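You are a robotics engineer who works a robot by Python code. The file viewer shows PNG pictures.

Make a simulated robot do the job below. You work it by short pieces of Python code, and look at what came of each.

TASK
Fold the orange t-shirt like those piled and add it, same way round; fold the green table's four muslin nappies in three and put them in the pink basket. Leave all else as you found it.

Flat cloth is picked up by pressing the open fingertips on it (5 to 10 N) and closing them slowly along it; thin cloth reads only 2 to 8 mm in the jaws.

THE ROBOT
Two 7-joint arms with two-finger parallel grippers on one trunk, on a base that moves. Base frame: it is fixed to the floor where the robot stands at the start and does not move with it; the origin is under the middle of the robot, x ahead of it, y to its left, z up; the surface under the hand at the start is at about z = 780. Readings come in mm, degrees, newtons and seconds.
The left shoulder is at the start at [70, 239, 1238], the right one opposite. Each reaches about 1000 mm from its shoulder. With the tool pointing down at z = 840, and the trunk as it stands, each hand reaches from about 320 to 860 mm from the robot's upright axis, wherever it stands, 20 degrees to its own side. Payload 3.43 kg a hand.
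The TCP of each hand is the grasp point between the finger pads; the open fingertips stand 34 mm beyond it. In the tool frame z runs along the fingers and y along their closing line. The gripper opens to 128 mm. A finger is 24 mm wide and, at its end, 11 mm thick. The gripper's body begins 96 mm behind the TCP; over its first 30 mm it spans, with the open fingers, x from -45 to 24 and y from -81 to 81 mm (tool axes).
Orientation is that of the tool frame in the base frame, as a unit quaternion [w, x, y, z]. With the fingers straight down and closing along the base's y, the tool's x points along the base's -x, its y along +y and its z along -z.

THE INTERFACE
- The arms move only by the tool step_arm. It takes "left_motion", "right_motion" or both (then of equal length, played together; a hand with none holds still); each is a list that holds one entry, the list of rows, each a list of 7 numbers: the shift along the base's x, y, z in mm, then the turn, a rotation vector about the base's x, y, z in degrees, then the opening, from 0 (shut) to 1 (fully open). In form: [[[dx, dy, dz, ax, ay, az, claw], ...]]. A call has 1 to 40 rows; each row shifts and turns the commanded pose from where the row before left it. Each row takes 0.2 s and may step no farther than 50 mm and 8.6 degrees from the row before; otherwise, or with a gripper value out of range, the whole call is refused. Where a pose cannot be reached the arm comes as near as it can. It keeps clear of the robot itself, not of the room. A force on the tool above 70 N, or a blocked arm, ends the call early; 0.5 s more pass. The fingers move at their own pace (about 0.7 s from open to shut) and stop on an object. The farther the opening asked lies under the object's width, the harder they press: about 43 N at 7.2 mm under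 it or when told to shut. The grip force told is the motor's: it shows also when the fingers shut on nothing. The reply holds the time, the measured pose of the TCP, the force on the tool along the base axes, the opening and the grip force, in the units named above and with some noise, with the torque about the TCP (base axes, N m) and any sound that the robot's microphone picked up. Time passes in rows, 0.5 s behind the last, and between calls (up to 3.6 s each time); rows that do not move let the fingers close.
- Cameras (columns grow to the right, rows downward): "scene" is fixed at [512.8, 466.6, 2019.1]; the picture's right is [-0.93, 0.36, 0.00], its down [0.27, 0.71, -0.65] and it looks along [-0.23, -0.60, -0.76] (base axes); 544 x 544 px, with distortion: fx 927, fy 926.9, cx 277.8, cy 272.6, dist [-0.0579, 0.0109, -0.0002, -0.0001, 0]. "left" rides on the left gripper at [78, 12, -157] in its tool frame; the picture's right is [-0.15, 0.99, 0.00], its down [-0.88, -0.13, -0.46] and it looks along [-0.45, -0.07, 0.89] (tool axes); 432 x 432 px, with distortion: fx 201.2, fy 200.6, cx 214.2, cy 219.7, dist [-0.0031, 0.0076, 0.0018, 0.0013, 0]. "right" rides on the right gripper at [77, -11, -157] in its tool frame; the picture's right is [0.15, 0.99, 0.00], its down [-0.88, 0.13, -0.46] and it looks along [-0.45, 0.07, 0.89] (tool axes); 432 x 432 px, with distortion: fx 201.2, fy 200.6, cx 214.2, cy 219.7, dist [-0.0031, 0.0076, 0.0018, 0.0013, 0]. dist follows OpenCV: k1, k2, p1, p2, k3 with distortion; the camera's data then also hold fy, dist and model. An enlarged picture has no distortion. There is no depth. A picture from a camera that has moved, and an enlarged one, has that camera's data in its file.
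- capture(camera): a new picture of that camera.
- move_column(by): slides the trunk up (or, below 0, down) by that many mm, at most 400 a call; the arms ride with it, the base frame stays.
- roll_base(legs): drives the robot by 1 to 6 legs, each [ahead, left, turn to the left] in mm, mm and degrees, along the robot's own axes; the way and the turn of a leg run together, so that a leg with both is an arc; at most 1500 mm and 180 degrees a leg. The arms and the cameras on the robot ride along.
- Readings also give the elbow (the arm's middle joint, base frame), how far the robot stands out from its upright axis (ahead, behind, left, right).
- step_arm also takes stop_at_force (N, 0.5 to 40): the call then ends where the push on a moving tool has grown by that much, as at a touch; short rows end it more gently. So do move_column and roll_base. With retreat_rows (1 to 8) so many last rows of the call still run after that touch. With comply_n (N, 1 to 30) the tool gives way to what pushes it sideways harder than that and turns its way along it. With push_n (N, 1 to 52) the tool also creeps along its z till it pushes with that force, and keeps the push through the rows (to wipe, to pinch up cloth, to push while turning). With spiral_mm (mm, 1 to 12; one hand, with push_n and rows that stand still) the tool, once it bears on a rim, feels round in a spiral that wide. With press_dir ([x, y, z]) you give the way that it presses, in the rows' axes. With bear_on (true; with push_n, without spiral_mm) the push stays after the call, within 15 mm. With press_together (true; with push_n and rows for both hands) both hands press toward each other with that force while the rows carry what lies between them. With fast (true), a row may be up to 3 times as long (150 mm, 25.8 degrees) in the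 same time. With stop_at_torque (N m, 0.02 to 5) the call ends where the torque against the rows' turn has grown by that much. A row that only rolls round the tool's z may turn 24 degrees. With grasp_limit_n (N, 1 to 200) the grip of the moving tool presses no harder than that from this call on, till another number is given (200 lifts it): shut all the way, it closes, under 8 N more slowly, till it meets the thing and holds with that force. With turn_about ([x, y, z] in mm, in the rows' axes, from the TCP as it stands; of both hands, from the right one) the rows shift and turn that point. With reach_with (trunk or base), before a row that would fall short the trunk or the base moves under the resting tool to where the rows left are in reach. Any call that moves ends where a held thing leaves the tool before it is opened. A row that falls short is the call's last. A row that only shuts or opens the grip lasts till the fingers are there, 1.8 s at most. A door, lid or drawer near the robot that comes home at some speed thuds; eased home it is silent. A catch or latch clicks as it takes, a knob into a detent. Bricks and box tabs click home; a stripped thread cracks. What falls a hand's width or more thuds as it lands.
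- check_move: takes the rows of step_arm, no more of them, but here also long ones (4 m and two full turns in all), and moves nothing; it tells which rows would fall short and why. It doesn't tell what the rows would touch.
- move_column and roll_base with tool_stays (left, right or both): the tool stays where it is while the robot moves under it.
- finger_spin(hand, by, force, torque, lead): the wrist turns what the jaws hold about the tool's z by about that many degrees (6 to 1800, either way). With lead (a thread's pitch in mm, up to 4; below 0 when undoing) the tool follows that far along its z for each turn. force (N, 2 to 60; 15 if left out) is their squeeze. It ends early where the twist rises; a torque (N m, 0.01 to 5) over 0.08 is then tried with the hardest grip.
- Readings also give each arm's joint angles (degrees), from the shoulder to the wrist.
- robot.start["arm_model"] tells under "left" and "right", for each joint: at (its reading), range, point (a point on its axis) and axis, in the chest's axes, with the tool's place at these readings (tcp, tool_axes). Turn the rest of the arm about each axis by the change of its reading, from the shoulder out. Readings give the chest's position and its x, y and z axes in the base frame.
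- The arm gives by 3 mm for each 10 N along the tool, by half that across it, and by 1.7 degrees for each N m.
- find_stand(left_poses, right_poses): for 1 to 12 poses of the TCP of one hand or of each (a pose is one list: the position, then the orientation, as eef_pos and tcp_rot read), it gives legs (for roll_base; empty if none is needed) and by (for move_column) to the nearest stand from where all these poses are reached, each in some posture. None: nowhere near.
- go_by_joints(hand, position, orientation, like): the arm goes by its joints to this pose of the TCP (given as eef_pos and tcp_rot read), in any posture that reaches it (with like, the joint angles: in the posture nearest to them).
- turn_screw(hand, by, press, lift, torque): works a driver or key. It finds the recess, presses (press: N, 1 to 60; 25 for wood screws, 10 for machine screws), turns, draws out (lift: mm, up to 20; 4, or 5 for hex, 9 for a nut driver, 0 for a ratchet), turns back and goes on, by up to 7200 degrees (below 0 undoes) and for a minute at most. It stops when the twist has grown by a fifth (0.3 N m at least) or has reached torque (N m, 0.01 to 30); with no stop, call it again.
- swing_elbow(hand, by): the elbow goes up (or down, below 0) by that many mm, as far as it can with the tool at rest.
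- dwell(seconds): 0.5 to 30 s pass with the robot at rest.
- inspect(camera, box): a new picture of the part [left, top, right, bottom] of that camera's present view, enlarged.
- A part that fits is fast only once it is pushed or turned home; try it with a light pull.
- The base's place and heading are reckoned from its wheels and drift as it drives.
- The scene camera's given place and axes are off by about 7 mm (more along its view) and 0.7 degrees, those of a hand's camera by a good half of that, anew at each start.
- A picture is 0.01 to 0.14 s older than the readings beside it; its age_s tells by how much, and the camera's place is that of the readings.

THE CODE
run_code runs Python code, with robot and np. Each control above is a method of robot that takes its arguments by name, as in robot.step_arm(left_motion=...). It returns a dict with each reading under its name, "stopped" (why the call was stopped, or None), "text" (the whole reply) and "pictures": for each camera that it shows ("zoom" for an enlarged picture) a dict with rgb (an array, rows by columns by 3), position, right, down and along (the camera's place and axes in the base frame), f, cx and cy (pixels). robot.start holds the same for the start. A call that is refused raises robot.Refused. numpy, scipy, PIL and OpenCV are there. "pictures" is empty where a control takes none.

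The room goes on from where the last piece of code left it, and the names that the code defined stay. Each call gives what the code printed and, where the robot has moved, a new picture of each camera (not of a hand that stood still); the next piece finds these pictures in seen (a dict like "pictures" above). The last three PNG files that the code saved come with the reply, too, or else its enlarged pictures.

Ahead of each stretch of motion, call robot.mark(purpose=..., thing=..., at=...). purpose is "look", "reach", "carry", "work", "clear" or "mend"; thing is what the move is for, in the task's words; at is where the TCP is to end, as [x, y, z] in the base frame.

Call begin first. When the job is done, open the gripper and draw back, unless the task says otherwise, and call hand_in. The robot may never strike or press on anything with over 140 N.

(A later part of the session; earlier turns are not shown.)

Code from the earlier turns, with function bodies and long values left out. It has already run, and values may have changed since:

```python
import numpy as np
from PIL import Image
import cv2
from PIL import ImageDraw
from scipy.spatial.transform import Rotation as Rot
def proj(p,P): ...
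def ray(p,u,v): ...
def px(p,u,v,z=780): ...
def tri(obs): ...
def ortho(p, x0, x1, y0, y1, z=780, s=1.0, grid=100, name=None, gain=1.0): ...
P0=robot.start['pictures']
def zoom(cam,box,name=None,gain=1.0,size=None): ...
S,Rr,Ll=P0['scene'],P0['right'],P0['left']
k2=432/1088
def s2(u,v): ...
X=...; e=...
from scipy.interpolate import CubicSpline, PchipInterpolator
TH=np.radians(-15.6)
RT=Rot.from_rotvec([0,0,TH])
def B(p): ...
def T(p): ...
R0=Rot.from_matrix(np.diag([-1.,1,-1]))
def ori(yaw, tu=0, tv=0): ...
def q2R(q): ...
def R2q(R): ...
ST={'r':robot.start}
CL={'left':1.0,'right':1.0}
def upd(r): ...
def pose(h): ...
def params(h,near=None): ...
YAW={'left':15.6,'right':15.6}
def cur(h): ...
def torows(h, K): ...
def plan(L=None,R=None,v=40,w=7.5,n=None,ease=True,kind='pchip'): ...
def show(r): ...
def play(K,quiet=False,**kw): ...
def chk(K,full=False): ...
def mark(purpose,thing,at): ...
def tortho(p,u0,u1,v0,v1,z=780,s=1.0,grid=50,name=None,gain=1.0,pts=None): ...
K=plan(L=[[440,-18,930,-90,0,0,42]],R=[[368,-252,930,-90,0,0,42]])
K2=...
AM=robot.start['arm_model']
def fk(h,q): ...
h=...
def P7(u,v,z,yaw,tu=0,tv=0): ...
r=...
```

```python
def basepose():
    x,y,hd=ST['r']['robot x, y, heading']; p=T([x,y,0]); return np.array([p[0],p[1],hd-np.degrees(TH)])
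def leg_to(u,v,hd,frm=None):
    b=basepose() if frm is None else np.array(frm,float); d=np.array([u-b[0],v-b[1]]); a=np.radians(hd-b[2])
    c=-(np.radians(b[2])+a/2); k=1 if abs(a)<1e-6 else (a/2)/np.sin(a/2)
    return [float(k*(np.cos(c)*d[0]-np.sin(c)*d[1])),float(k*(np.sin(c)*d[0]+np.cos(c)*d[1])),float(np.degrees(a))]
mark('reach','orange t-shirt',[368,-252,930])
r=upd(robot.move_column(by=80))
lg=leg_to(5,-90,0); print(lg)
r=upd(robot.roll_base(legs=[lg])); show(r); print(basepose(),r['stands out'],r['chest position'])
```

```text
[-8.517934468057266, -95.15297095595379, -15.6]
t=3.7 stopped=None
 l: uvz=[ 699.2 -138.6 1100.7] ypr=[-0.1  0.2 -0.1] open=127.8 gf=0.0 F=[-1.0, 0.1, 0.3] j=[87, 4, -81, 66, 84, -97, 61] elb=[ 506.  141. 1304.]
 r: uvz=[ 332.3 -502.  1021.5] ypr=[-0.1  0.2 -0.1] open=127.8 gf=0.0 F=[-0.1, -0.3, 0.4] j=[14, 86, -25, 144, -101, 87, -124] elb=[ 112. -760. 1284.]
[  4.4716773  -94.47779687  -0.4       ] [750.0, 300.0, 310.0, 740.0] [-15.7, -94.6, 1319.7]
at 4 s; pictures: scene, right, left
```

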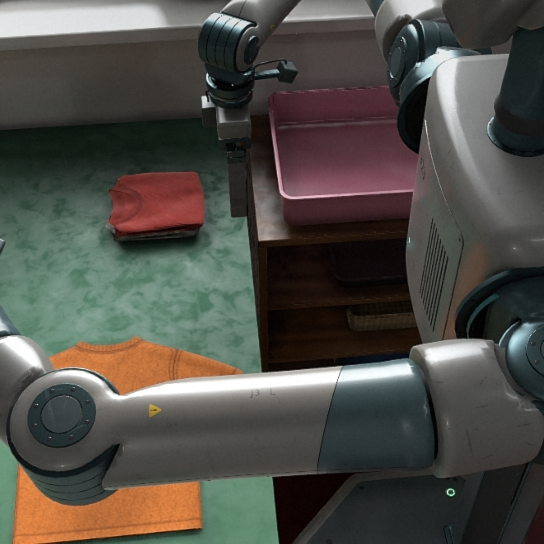

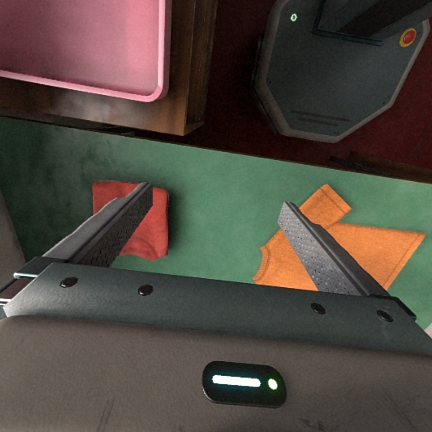

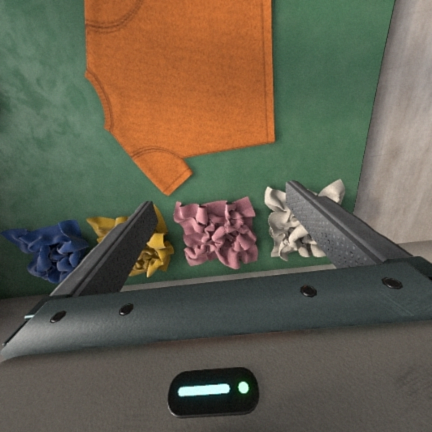

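```python
P1=dict(seen)
zp=zoom('scene',[100,155,215,270],'z1.png',1.3,1088)
zr=zoom('right',[80,160,190,270],'z2.png',1.3,900)
tortho(zp,360,640,-800,-540,z=820,s=3.5,name='z3.png',gain=1.3)
```

```text
at 4 s; pictures: z1.png, z2.png, z3.png
```

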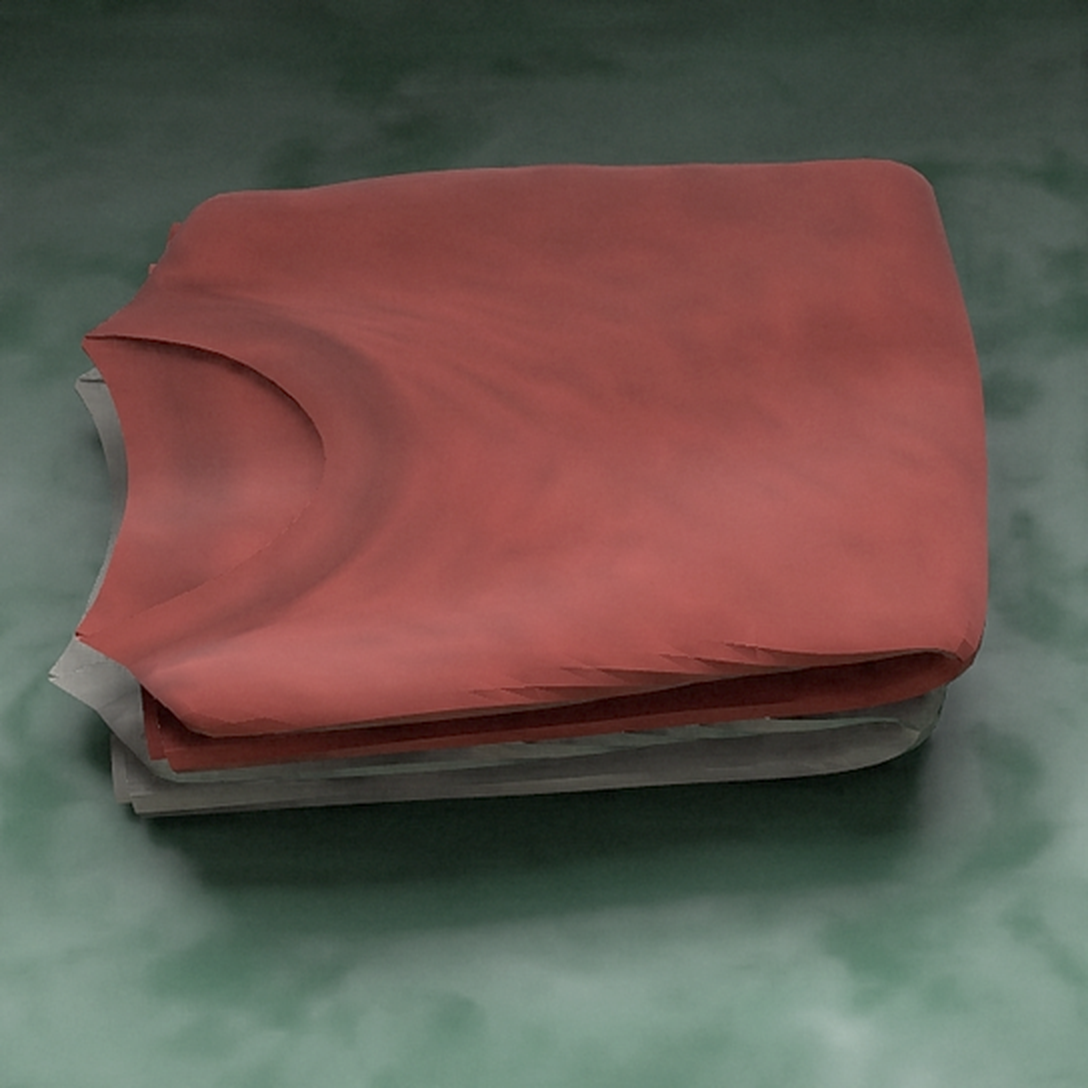

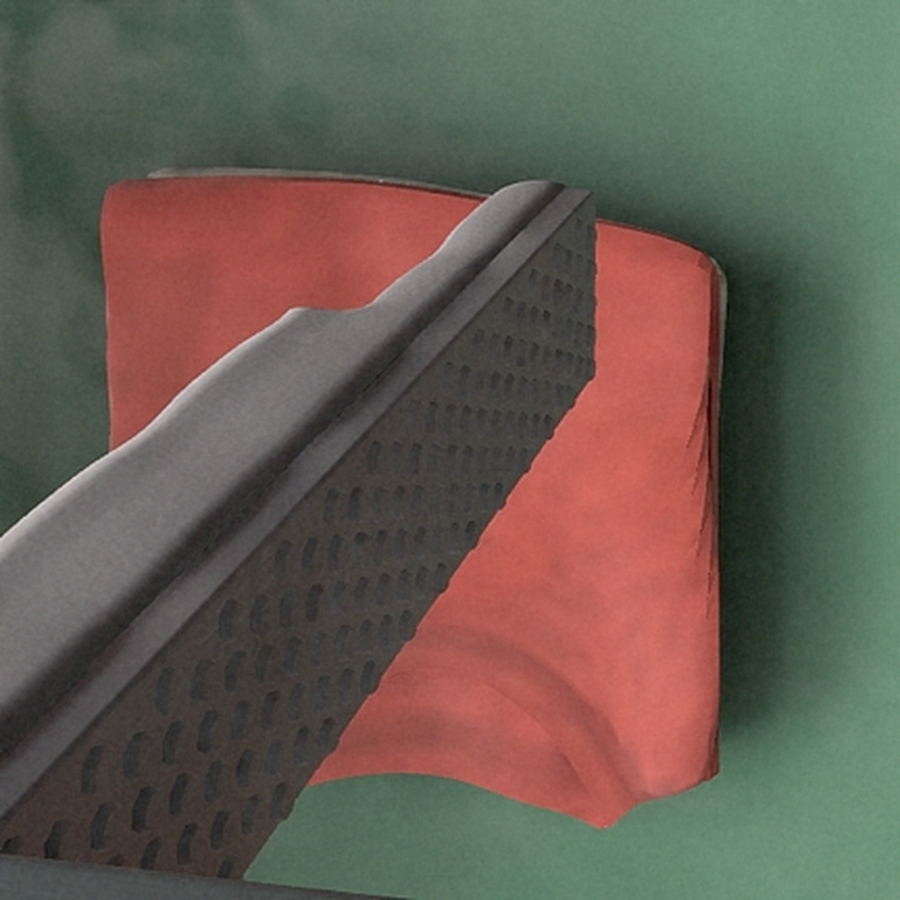

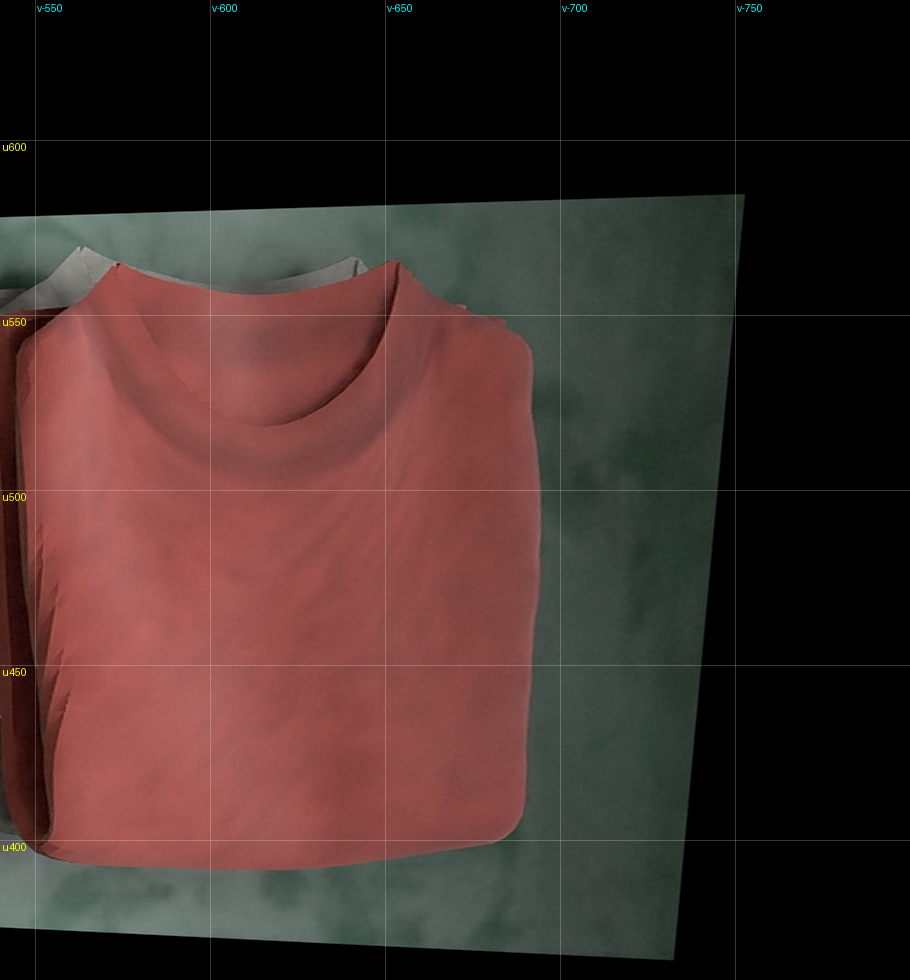

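```python
tortho(P1['left'],450,1100,-800,250,z=785,s=1.1,name='a.png',gain=1.2)
tortho(P1['right'],0,700,-950,100,z=785,s=1.1,name='b.png',gain=1.3)
zn=zoom('left',[0,170,180,320],'c.png',1.3,1000)
```

```text
at 4 s; pictures: a.png, b.png, c.png
```

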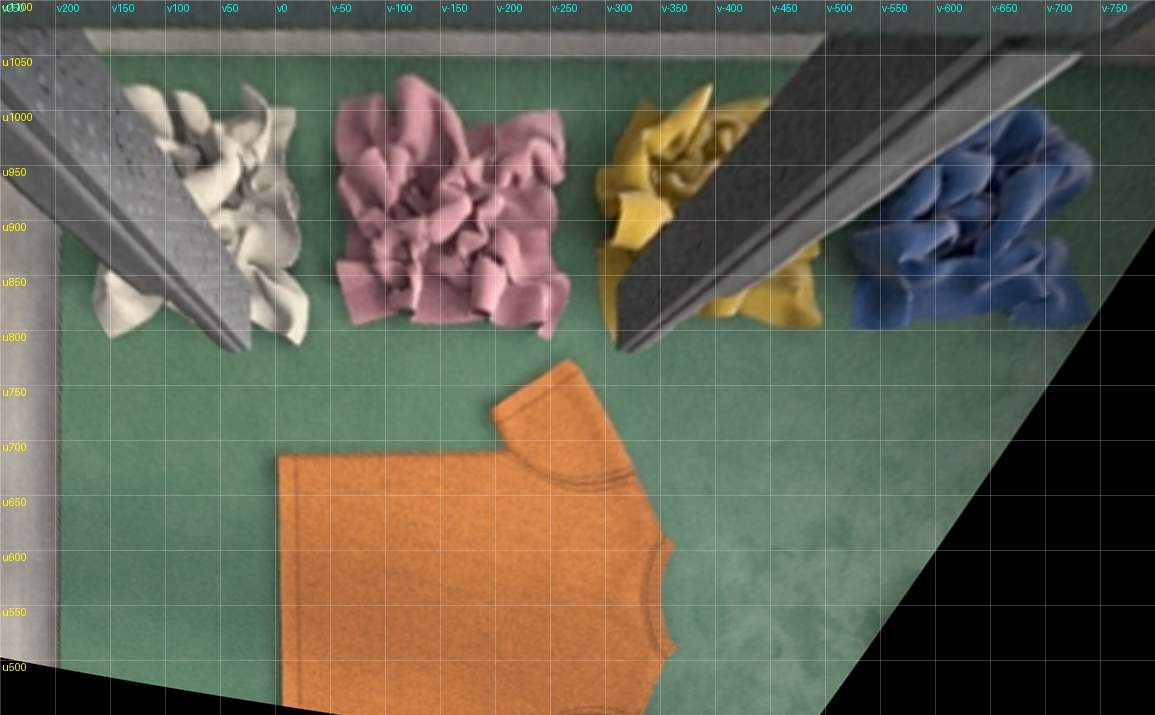

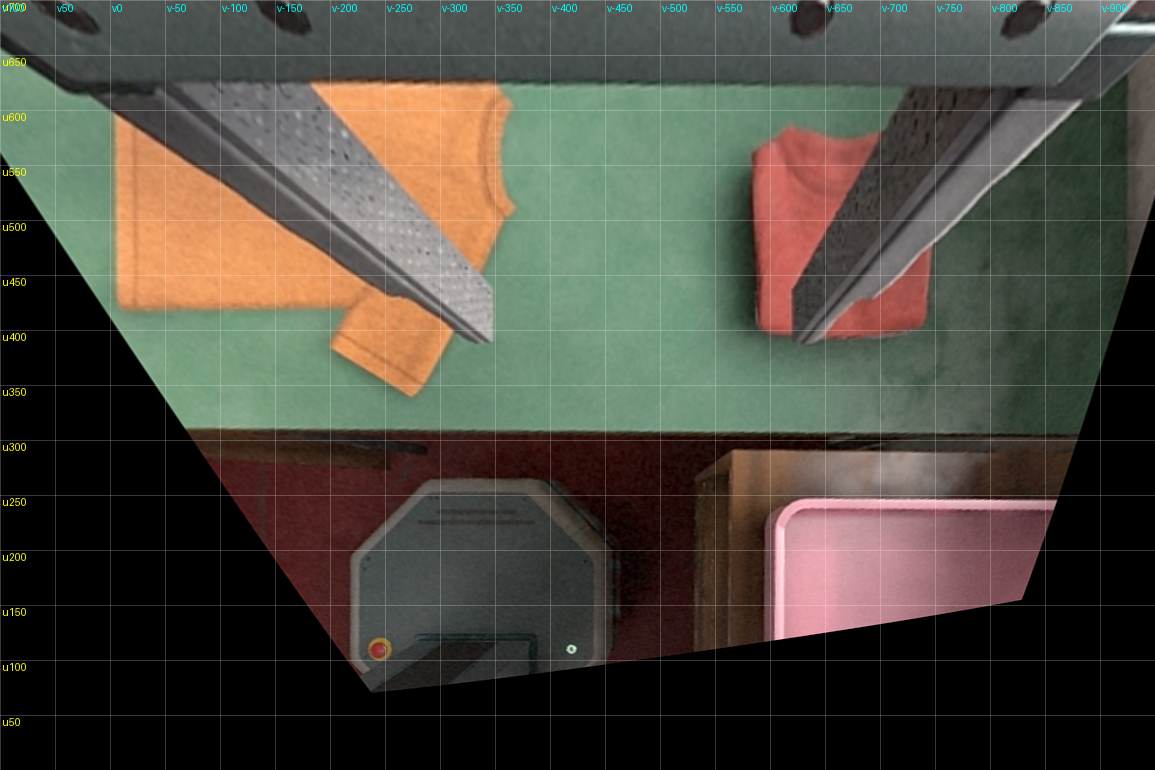

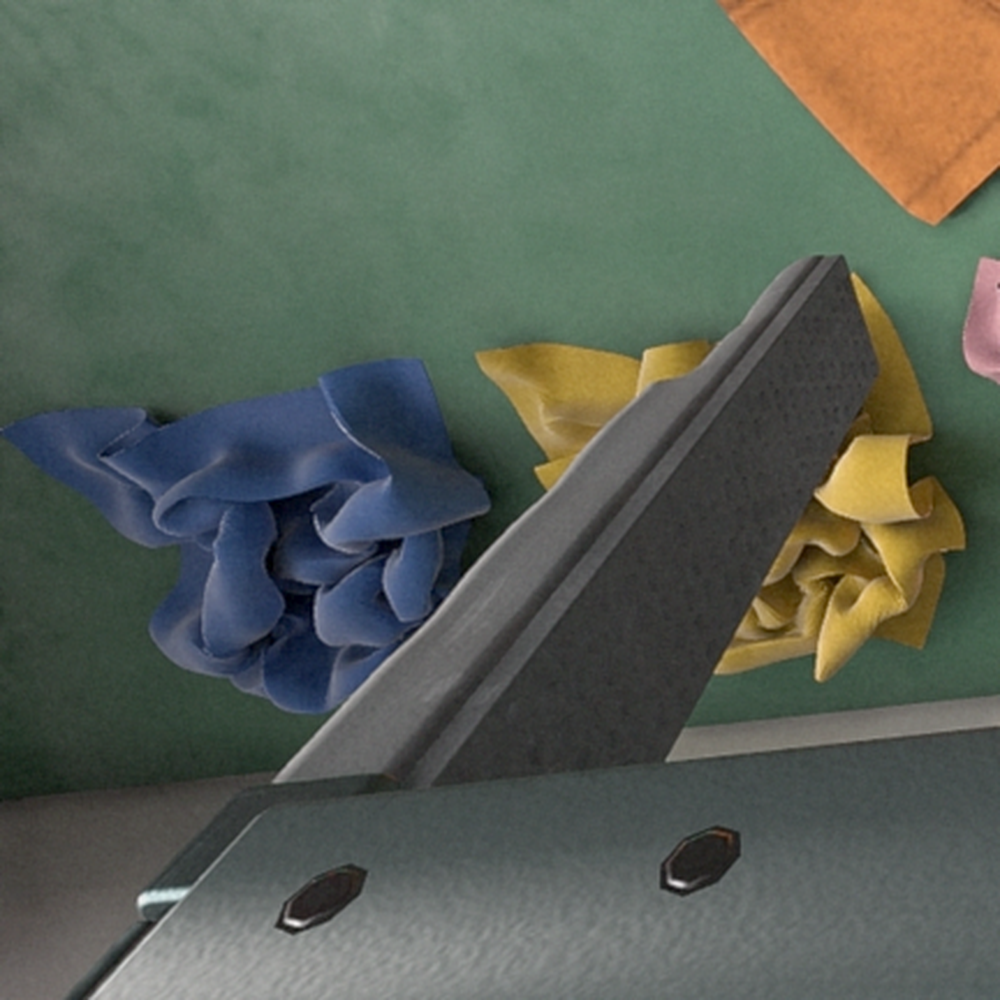

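```python
K2=plan(L=[[440,-20,900,-90,0,0,42],[440,-20,815,-90,0,0,42],[485,-20,870,-90,10,0,0],[545,-20,825,-90,35,0,0],[560,-20,900,-90,0,0,42],[670,-20,815,-90,0,0,42],[560,-20,825,-90,-35,0,0]],
        R=[[372,-258,900,-90,0,0,42],[372,-258,815,-90,0,0,42],[485,-258,930,-90,10,0,0],[620,-258,825,-90,35,0,0],[640,-258,900,-90,0,0,42],[745,-255,815,-90,0,0,42],[490,-255,825,-90,-35,0,0]])
r=chk(K2)
K=plan(L=[[440,-20,890,-90,0,0,42]],R=[[374,-258,890,-90,0,0,42]])
r=chk(K)
```

```text
check 59 rows: right hand would fall short: row 2, 3, 4, 5, 6, 7, 8, 9, 40 (row 2: joint 4 at its end (1 is at the shoulder); short by 15.0 mm and 5.0 degrees; another posture of the arm reaches the last pose; with reach_with the robot looks for a place from which the rows are in reach)
check 14 rows: right hand would fall short: row 3, 5 (row 3: joint 4 at its end (1 is at the shoulder); short by 24.0 mm and 8.0 degrees; another posture of the arm reaches the last pose; with reach_with the robot looks for a place from which the rows are in reach)
at 4 s; pictures: scene
```

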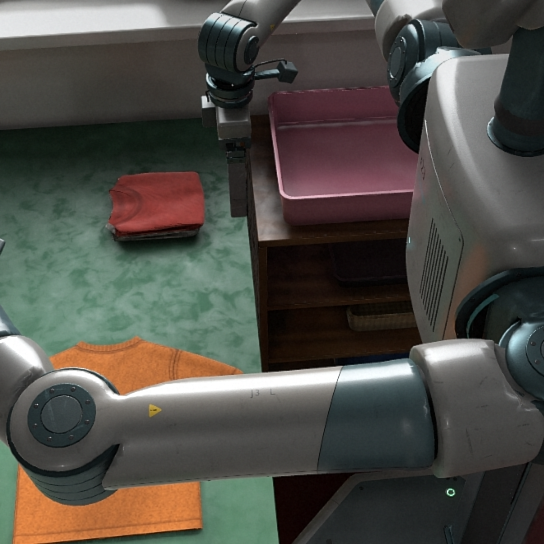

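```python
K=plan(L=[[570,-60,990,-45,0,0,85],[440,-20,890,-90,0,0,42]],R=[[395,-400,945,-45,0,0,85],[374,-258,890,-90,0,0,42]])
r=chk(K)
for tl in (-20,-28,-35):
    K2=plan(R=[[395,-400,945,-45,0,0,85],[374,-258,890,-90,0,0,42],[620,-258,825,-90,35,0,0],[745,-255,815,-90,0,0,42],[620,-255,930,-90,-10,0,0],[490,-255,825,-90,tl,0,0]])
    r=chk(K2)
```

```text
check 14 rows: every row is in reach
check 41 rows: right hand would fall short: row 30, 31, 32, 33, 34, 35, 36, 37, 38, 39, 40 (row 30: the arm would meet the other arm; short by 11.0 mm and 1.0 degrees; another posture of the arm reaches the last pose; with reach_with the robot looks for a place from which the rows are in reach)
check 41 rows: right hand would fall short: row 30, 31, 32, 33, 34, 35, 36, 37, 38, 39, 40 (row 30: the arm would meet the other arm; short by 9.0 mm and 1.0 degrees; another posture of the arm reaches the last pose; with reach_with the robot looks for a place from which the rows are in reach)
check 41 rows: right hand would fall short: row 30, 31, 32, 33, 34, 35, 36, 37, 38, 39, 40 (row 30: the arm would meet the other arm; short by 9.0 mm and 1.0 degrees; another posture of the arm reaches the last pose; with reach_with the robot looks for a place from which the rows are in reach)
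at 4 s; pictures: scene
```

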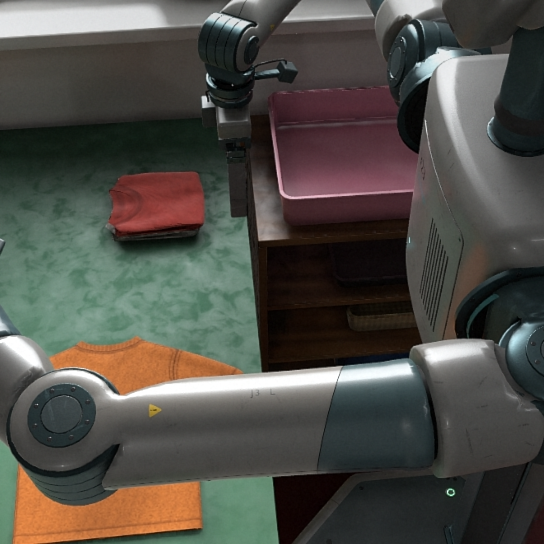

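```python
mark('reach','orange t-shirt',[374,-258,890])
r=play(K)
def look(cam,u,v,half=110,z=784,name=None,gain=1.2,s=None,grid=20,pts=None):
    p=robot.capture(camera=cam)['pictures'][cam]
    c=proj(p,B([[u+a*half,v+b*half,z] for a in(-1,1) for b in(-1,1)]))
    H=p['rgb'].shape[0]
    lo=np.clip(np.nanmin(c,0),0,H-1); hi=np.clip(np.nanmax(c,0),1,H)
    zp=robot.inspect(camera=cam,box=[int(lo[0]),int(lo[1]),int(hi[0]),int(hi[1])])['pictures']['zoom']
    I=tortho(zp,u-half,u+half,v-half,v+half,z=z,s=s or 450/half,grid=grid,name=name,gain=gain,pts=pts)
    return zp,I
zl,_=look('left',440,-20,100,name='a.png'); zr,_=look('right',385,-258,100,name='b.png')
```

```text
t=7.9 stopped=None
 l: uvz=[438.6 -19.7 891.1] ypr=[-90.    0.3   0. ] open=41.1 gf=0.0 F=[-0.7, -0.4, 1.0] j=[70, 28, -100, 121, 65, -84, 7] elb=[ 445.  315. 1180.]
 r: uvz=[ 372.6 -258.3  890.5] ypr=[-90.   -0.    0.2] open=41.1 gf=0.0 F=[0.1, -0.2, 0.4] j=[44, 40, -74, 136, -126, 102, -4] elb=[ 321. -587. 1077.]
 ! left joints allow a turn about the tool's z of: [200.0, -180.0]
 ! right joints allow a turn about the tool's z of: [180.0, -200.0]
at 8 s; pictures: scene, right, left, a.png, b.png
```

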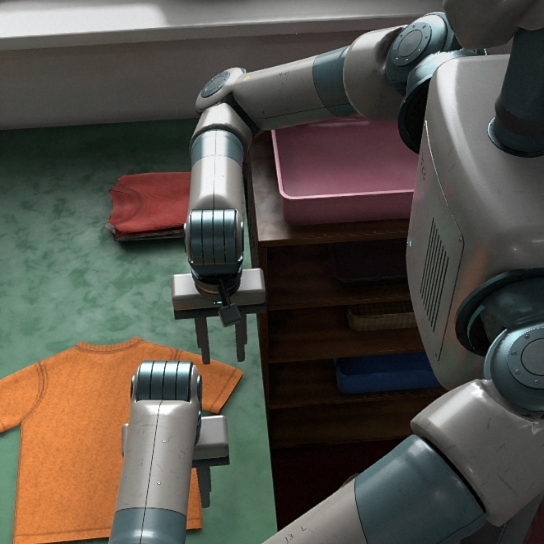

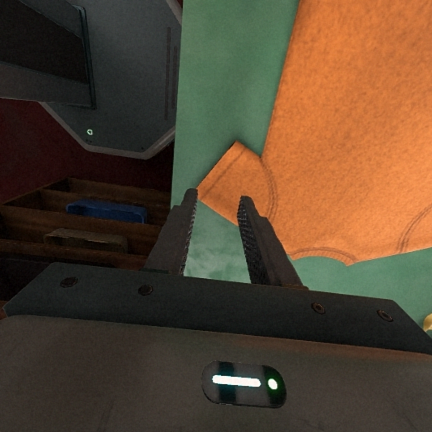

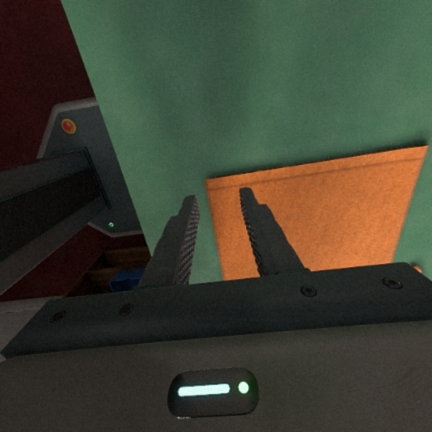

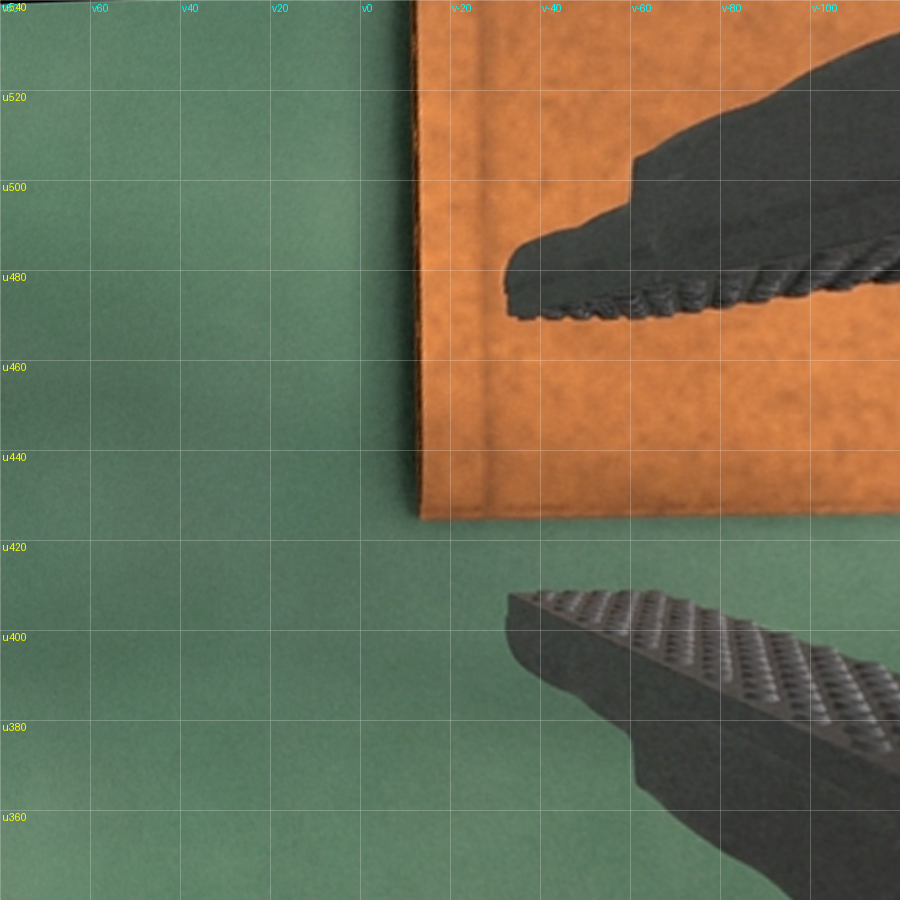

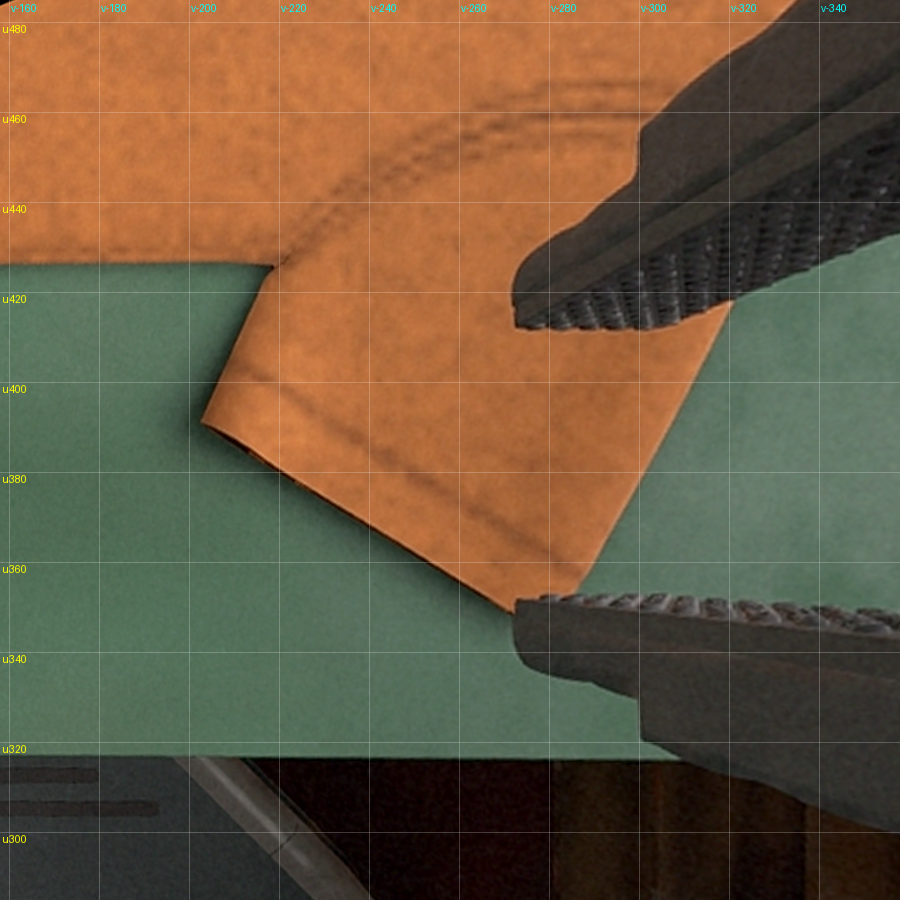

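```python
from scipy.optimize import least_squares
from scipy import ndimage as ndi
P2=dict(seen)
def edgepts(p):
    im=p['rgb'].astype(float)+1
    f=(im[...,0]-im[...,1])/(im[...,0]+im[...,1])
    f=ndi.gaussian_filter(f,0.6)
    org=(f>0.15)&(im[...,2]<0.75*im[...,1])&(im[...,0]>110); grn=f<-0.08
    near=ndi.binary_dilation(org,iterations=3)&ndi.binary_dilation(grn,iterations=3)
    g=ndi.gaussian_filter(im[...,0]-im[...,1],0.6)
    lev=0.5*(np.median(g[org&ndi.binary_dilation(near,iterations=3)])+np.median(g[grn&ndi.binary_dilation(near,iterations=3)]))
    g=g-lev; out=[]
    a=g[:,:-1];b=g[:,1:]; r,c=np.nonzero((a*b<0)&near[:,:-1]); out+=list(zip(c+a[r,c]/(a[r,c]-b[r,c]),r))
    a=g[:-1];b=g[1:]; r,c=np.nonzero((a*b<0)&near[:-1]); out+=list(zip(c,r+a[r,c]/(a[r,c]-b[r,c])))
    return np.array(out,float)
def normxy(p,uv):
    K_=np.array([[p['f'],0,p['cx']],[0,p.get('fy',p['f']),p['cy']],[0,0,1]])
    k=p.get('dist',None)
    return cv2.undistortPoints(np.asarray(uv,float).reshape(-1,1,2),K_,None if k is None else np.array(k,float)).reshape(-1,2)
def adj(p,d):
    q=dict(p); M=np.stack([p['right'],p['down'],p['along']],1)
    q['position']=p['position']+M@d[:3]; M2=M@Rot.from_rotvec(np.radians(d[3:6])).as_matrix()
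    q['right'],q['down'],q['along']=M2.T; return q
poly0=np.array([[421,-5],[423,-214],[388,-200],[343,-274],[495,-353],[510,-365],[557,-353],[605,-365],[618,-352],[773,-268],[728,-197],[690,-211],[686,-4]],float)
segs=[(0,1),(1,2),(2,3),(3,4),(8,9),(9,10),(10,11),(11,12),(12,0)]
def backT(p,xy,z):
    d=xy[:,:1]*p['right']+xy[:,1:]*p['down']+p['along']; t=(z-p['position'][2])/d[:,2]
    return T(p['position']+t[:,None]*d)[:,:2]
def sd(Q,poly,segs):
    D=[];Tt=[]
    for i,j in segs:
        a,b=poly[i],poly[j]; e=(b-a); L_=np.linalg.norm(e); e=e/L_
        D.append((Q-a)@np.array([-e[1],e[0]])); Tt.append(((Q-a)@e,L_))
    return np.array(D),Tt
views=[('scene',P0['scene'],0),('left',P0['left'],0),('right',P0['right'],0),('left',P1['left'],1),('right',P1['right'],1),('left',P2['left'],1),('right',P2['right'],1)]
XY=[normxy(p,edgepts(p)) for _,p,_ in views]
ci={'scene':0,'left':6,'right':12}
def getQ(x,k):
    cam,p,ep=views[k]; Q=backT(adj(p,x[ci[cam]:ci[cam]+6]),XY[k],783+x[21])
    if ep==0:
        a=np.radians(x[20]); Q=Q@np.array([[np.cos(a),np.sin(a)],[-np.sin(a),np.cos(a)]])+x[18:20]
    return Q
x=np.zeros(22+26)
for it,thr in enumerate((18,8,4)):
    asg=[]
    for k in range(len(views)):
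        D,Tt=sd(getQ(x,k),poly0+x[22:].reshape(-1,2),segs)
        C=np.array([np.where((t>5)&(t<L_-5),np.abs(d),1e3) for d,(t,L_) in zip(D,Tt)])
        a=C.argmin(0); ok=np.nonzero(C.min(0)<thr)[0]; asg.append((ok,a[ok]))
    def res(x):
        o=[]
        for k in range(len(views)):
            D,_=sd(getQ(x,k),poly0+x[22:].reshape(-1,2),segs); ok,a=asg[k]
            o.append(D[a,ok]/1.0*np.sqrt(12/len(ok)))
        sg=np.array([7,7,12,.7,.7,.7]+[2.5,2.5,2.5,.35,.35,.35]*2+[3,3,.3,3]+[30]*26)
        return np.concatenate(o+[x/sg])
    x=least_squares(res,x).x
print(x[:22].round(2)); print((poly0+x[22:].reshape(-1,2)).round(1))
for k in range(len(views)):
    D,_=sd(getQ(x,k),poly0+x[22:].reshape(-1,2),segs); ok,a=asg[k]; print(views[k][0],len(ok),D[a,ok].std().round(2))
XC=x.copy()
```

```text
[-1.02  0.1  -1.33  0.76  0.05 -0.09 -0.94  0.83  2.54 -0.29 -0.54 -0.23
 -1.32  0.65  1.2  -0.27 -0.3  -0.05  0.35 -1.47 -0.27  3.76]
[[ 421.   -14. ]
 [ 423.5 -221. ]
 [ 387.3 -203.9]
 [ 339.4 -284.3]
 [ 492.5 -358.2]
 [ 510.  -365. ]
 [ 557.  -353. ]
 [ 605.  -365. ]
 [ 621.2 -358.4]
 [ 781.9 -278.9]
 [ 731.7 -198.9]
 [ 693.5 -215.6]
 [ 690.4   -9.8]]
scene 695 0.69
left 361 0.53
right 417 0.82
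left 479 0.74
right 337 0.72
left 529 0.29
right 459 0.56
at 8 s; pictures: none, as the robot has not moved
```

```python
CAL={c:XC[i:i+6].copy() for c,i in ci.items()}
def cal(cam,p): return adj(p,CAL[cam])
def look(cam,u,v,half=110,z=784,name=None,gain=1.2,s=None,grid=20,pts=None):
    p=cal(cam,robot.capture(camera=cam)['pictures'][cam])
    c=proj(p,B([[u+a*half,v+b*half,z] for a in(-1,1) for b in(-1,1)]))
    H=p['rgb'].shape[0]
    lo=np.clip(np.nanmin(c,0),0,H-1); hi=np.clip(np.nanmax(c,0),1,H)
    zp=cal(cam,robot.inspect(camera=cam,box=[int(lo[0]),int(lo[1]),int(hi[0]),int(hi[1])])['pictures']['zoom'])
    I=tortho(zp,u-half,u+half,v-half,v+half,z=z,s=s or 450/half,grid=grid,name=name,gain=gain,pts=pts)
    return zp,I
def tip(u,v,z,yaw,tu=0,tv=0,op=0):
    d=T(ori(yaw,tu,tv).apply([0,0,1])); return [*(np.array([u,v,z])-34*d),yaw,tu,tv,op]
def tipnow(h):
    p,R=pose(h); return T(p+R.apply([0,0,34]))
mark('reach','orange t-shirt',[372,-274,818])
r=play(plan(L=[tip(442,-29,792,-90,op=33)],R=[tip(372,-274,792,-90,op=33)],v=30))
def press(hands,f=7,n=4):
    return play({h:np.array([cur(h)]*n) for h in hands},push_n=f)
r=press(['left','right']); print(tipnow('left'),tipnow('right'))
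```

```text
t=9.2 stopped=None
 l: uvz=[441.8 -28.5 825.8] ypr=[-90.   -0.2  -0.1] open=33.3 gf=0.0 F=[-0.8, 0.1, 1.7] j=[65, 26, -103, 114, 59, -79, 5] elb=[ 437.  299. 1145.]
 r: uvz=[ 372.2 -274.4  826.3] ypr=[-90.    0.3  -0.2] open=33.0 gf=0.0 F=[0.2, 0.4, 0.6] j=[39, 43, -77, 129, -133, 94, -10] elb=[ 289. -604. 1064.]
 ! left joints allow a turn about the tool's z of: [200.0, -200.0]
 ! right joints allow a turn about the tool's z of: [200.0, -200.0]
t=10.4 stopped=None
 l: uvz=[441.5 -28.4 821.2] ypr=[-90.   -0.3  -0. ] open=33.3 gf=0.1 F=[-0.2, 0.0, 1.1] j=[65, 25, -103, 114, 58, -79, 5] elb=[ 436.  299. 1142.]
 r: uvz=[ 372.3 -274.4  817.6] ypr=[-90.    0.3  -0.2] open=33.0 gf=0.2 F=[0.2, 0.2, 0.8] j=[38, 43, -78, 128, -134, 93, -10] elb=[ 286. -602. 1061.]
 ! left joints allow a turn about the tool's z of: [200.0, -200.0]
 ! right joints allow a turn about the tool's z of: [210.0, -200.0]
[441.69630734 -28.39104095 787.20054333] [ 372.14068685 -274.26481905  783.60061124]
at 10 s; pictures: scene, right, left
```

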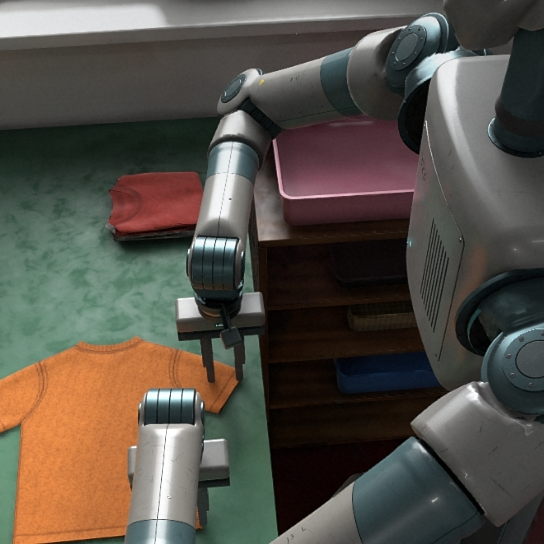

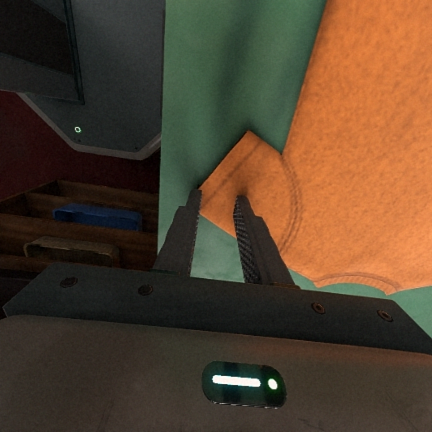

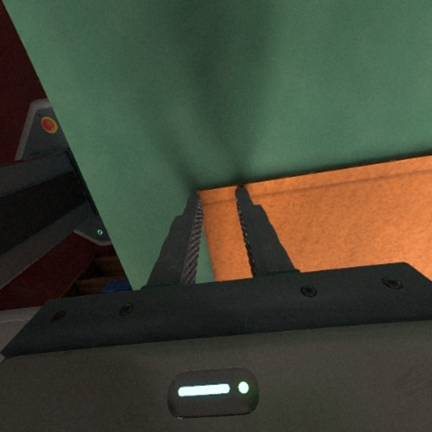

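```python
r=press(['left','right'],n=7); print(tipnow('left'),tipnow('right'))
def fz(cam,name,size=700,gain=1.4,box=[150,125,290,265]): return zoom(cam,box,name,gain,size)
fz('left','a.png'); fz('right','b.png')
```

```text
t=12.1 stopped=None
 l: uvz=[441.2 -28.9 816.1] ypr=[-89.9  -0.5  -0.1] open=33.3 gf=0.0 F=[-0.9, 1.3, 7.8] j=[64, 25, -104, 113, 58, -78, 5] elb=[ 435.  298. 1139.]
 r: uvz=[ 372.2 -274.2  816. ] ypr=[-90.    0.1  -0.2] open=33.0 gf=0.0 F=[0.1, -0.2, 5.1] j=[38, 43, -78, 128, -134, 92, -10] elb=[ 286. -602. 1060.]
 ! left joints allow a turn about the tool's z of: [200.0, -200.0]
 ! right joints allow a turn about the tool's z of: [210.0, -200.0]
[441.51402797 -28.87062377 782.10122442] [ 372.18211935 -274.05913951  782.00033958]
at 12 s; pictures: scene, left, a.png, b.png
```

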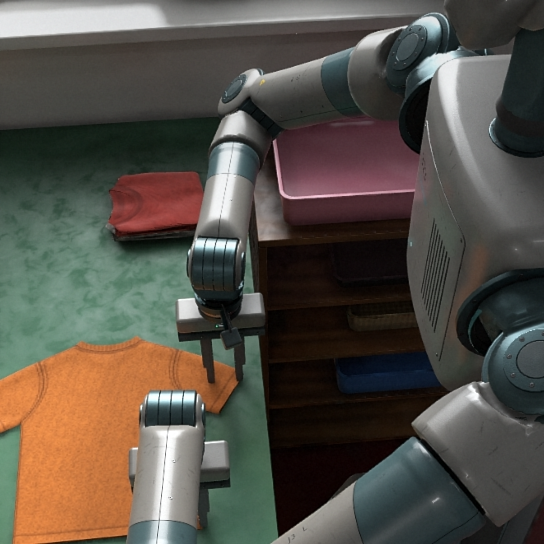

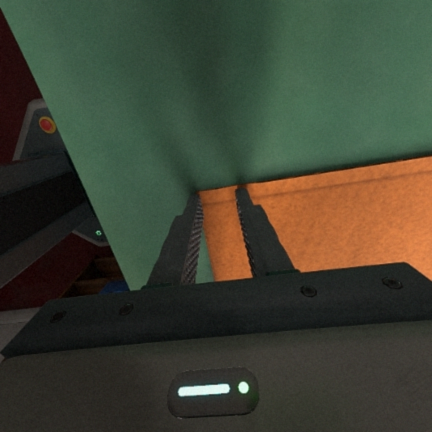

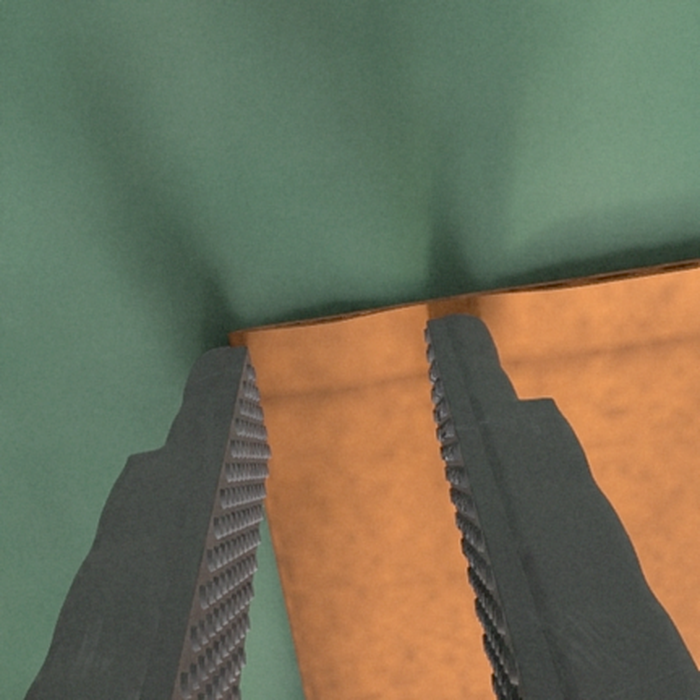

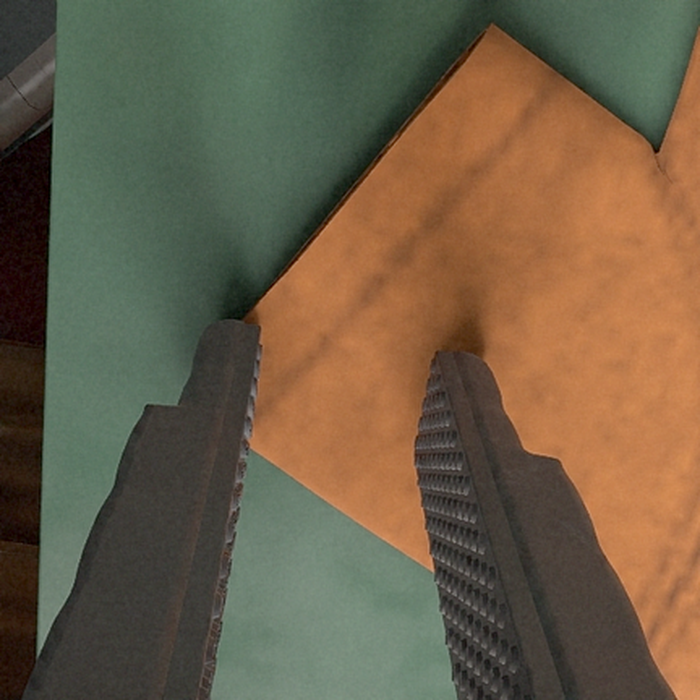

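```python
def pinch(shifts,f=7,hold=2,step=5.5):
    K={}; n=int(np.ceil(max(CL[h]*128 for h in shifts)/step))
    for h,sft in shifts.items():
        c=cur(h); rows=[]
        for i in range(1,n+1+hold):
            s=min(i/n,1); k=c.copy(); k[0]+=sft[0]*s; k[1]+=sft[1]*s; k[6]=c[6]*(1-s); rows.append(k)
        K[h]=np.array(rows)
    return play(K,push_n=f)
mark('work','orange t-shirt',[384,-274,816])
r=pinch({'left':(12,0),'right':(12,0)}); print(tipnow('left'),tipnow('right'))
fz('left','a.png'); fz('right','b.png')
```

```text
t=14.2 stopped=None
 l: uvz=[452.1 -29.2 816.7] ypr=[-90.   -0.1   0.1] open=2.0 gf=43.3 F=[-3.3, -0.6, 4.9] j=[65, 25, -103, 112, 59, -78, 3] elb=[ 436.  298. 1141.]
 r: uvz=[ 381.3 -273.6  815.8] ypr=[-90.2   0.4  -0.2] open=1.7 gf=43.6 F=[-5.3, 1.7, 9.1] j=[39, 42, -77, 127, -133, 92, -11] elb=[ 291. -600. 1061.]
 ! left joints allow a turn about the tool's z of: [200.0, -210.0]
 ! right joints allow a turn about the tool's z of: [210.0, -200.0]
[452.15974274 -29.23640641 782.70006792] [ 381.07491991 -273.52124516  781.8011555 ]
at 14 s; pictures: scene, right, left, a.png, b.png
```

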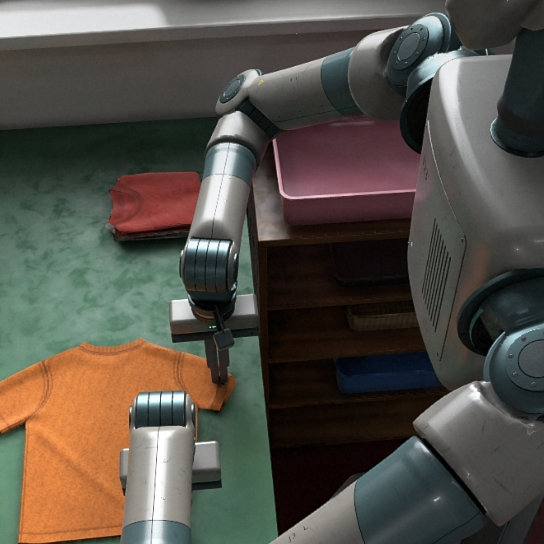

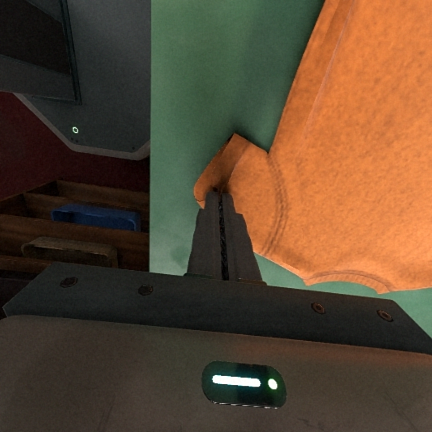

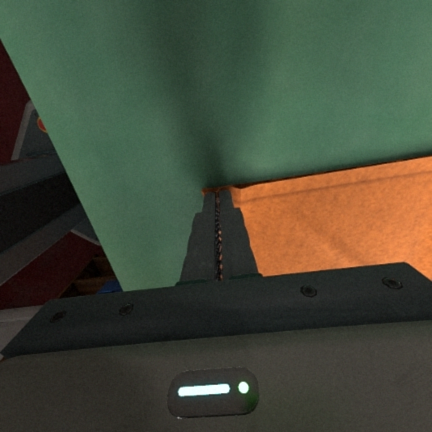

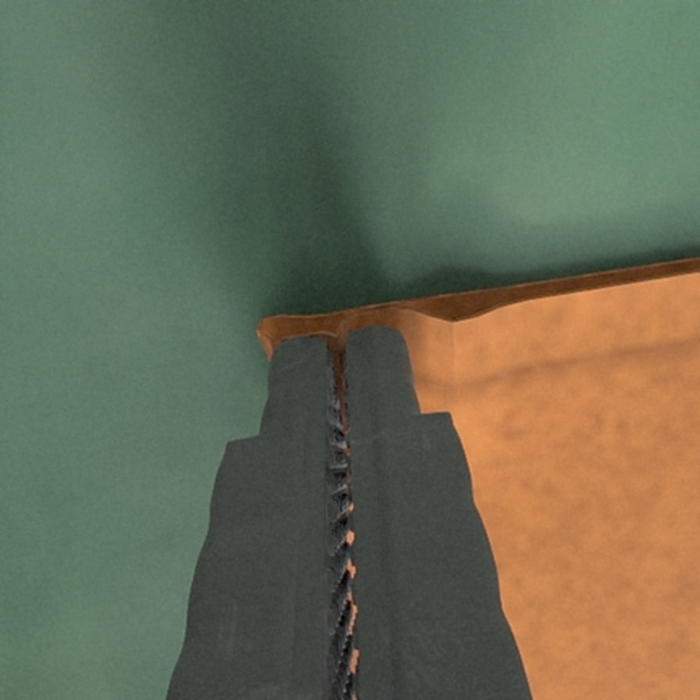

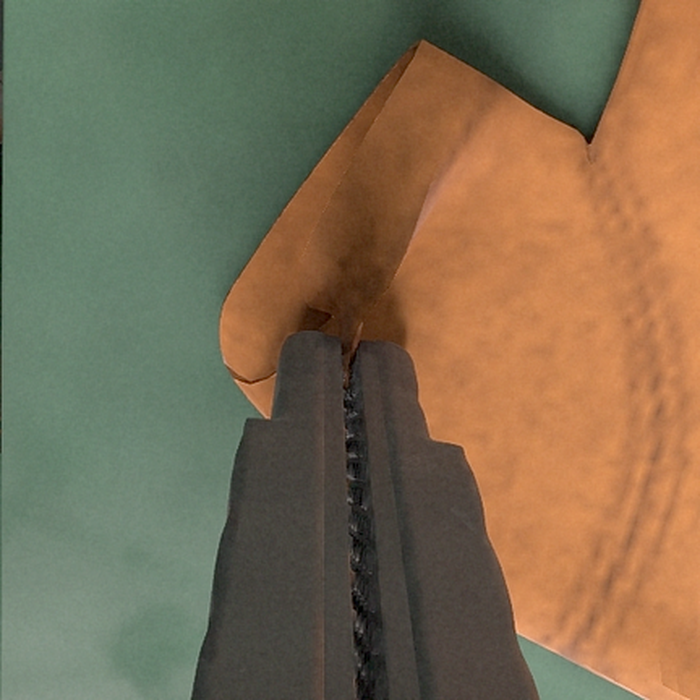

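```python
mark('work','orange t-shirt',[605,-274,830])
K=plan(L=[tip(458,-29,812,-90,8),tip(485,-29,828,-90,20),tip(512,-29,820,-90,32),tip(526,-29,803,-90,40)],
       R=[tip(403,-274,842,-90,8),tip(476,-274,878,-90,20),tip(548,-274,850,-90,32),tip(585,-274,805,-90,40)],v=24)
r=play(K); print(tipnow('left'),tipnow('right'))
fz('left','a.png',800,box=[110,100,330,320]); fz('right','b.png',800,box=[60,40,320,300])
zoom('scene',[0,300,260,544],'c.png',1.1,900)
```

```text
t=17.8 stopped=None
 l: uvz=[549.5 -28.6 826.8] ypr=[-90.   39.7  -0.2] open=2.0 gf=43.2 F=[-3.1, 0.9, -1.7] j=[65, 9, -94, 54, 103, -97, -45] elb=[ 464.  183. 1139.]
 r: uvz=[ 610.5 -273.6  828.8] ypr=[-89.6  39.3   0.4] open=1.7 gf=42.8 F=[-0.7, 2.6, -1.6] j=[64, 11, -84, 36, -89, 106, -65] elb=[ 460. -383. 1138.]
 ! left joints allow a turn about the tool's z of: [120.0, -220.0]
 ! right joints allow a turn about the tool's z of: [240.0, -100.0]
[527.78833544 -28.45737295 800.65795542] [ 588.91436079 -273.80866745  802.50533659]
at 18 s; pictures: scene, right, left, a.png, b.png, c.png
```

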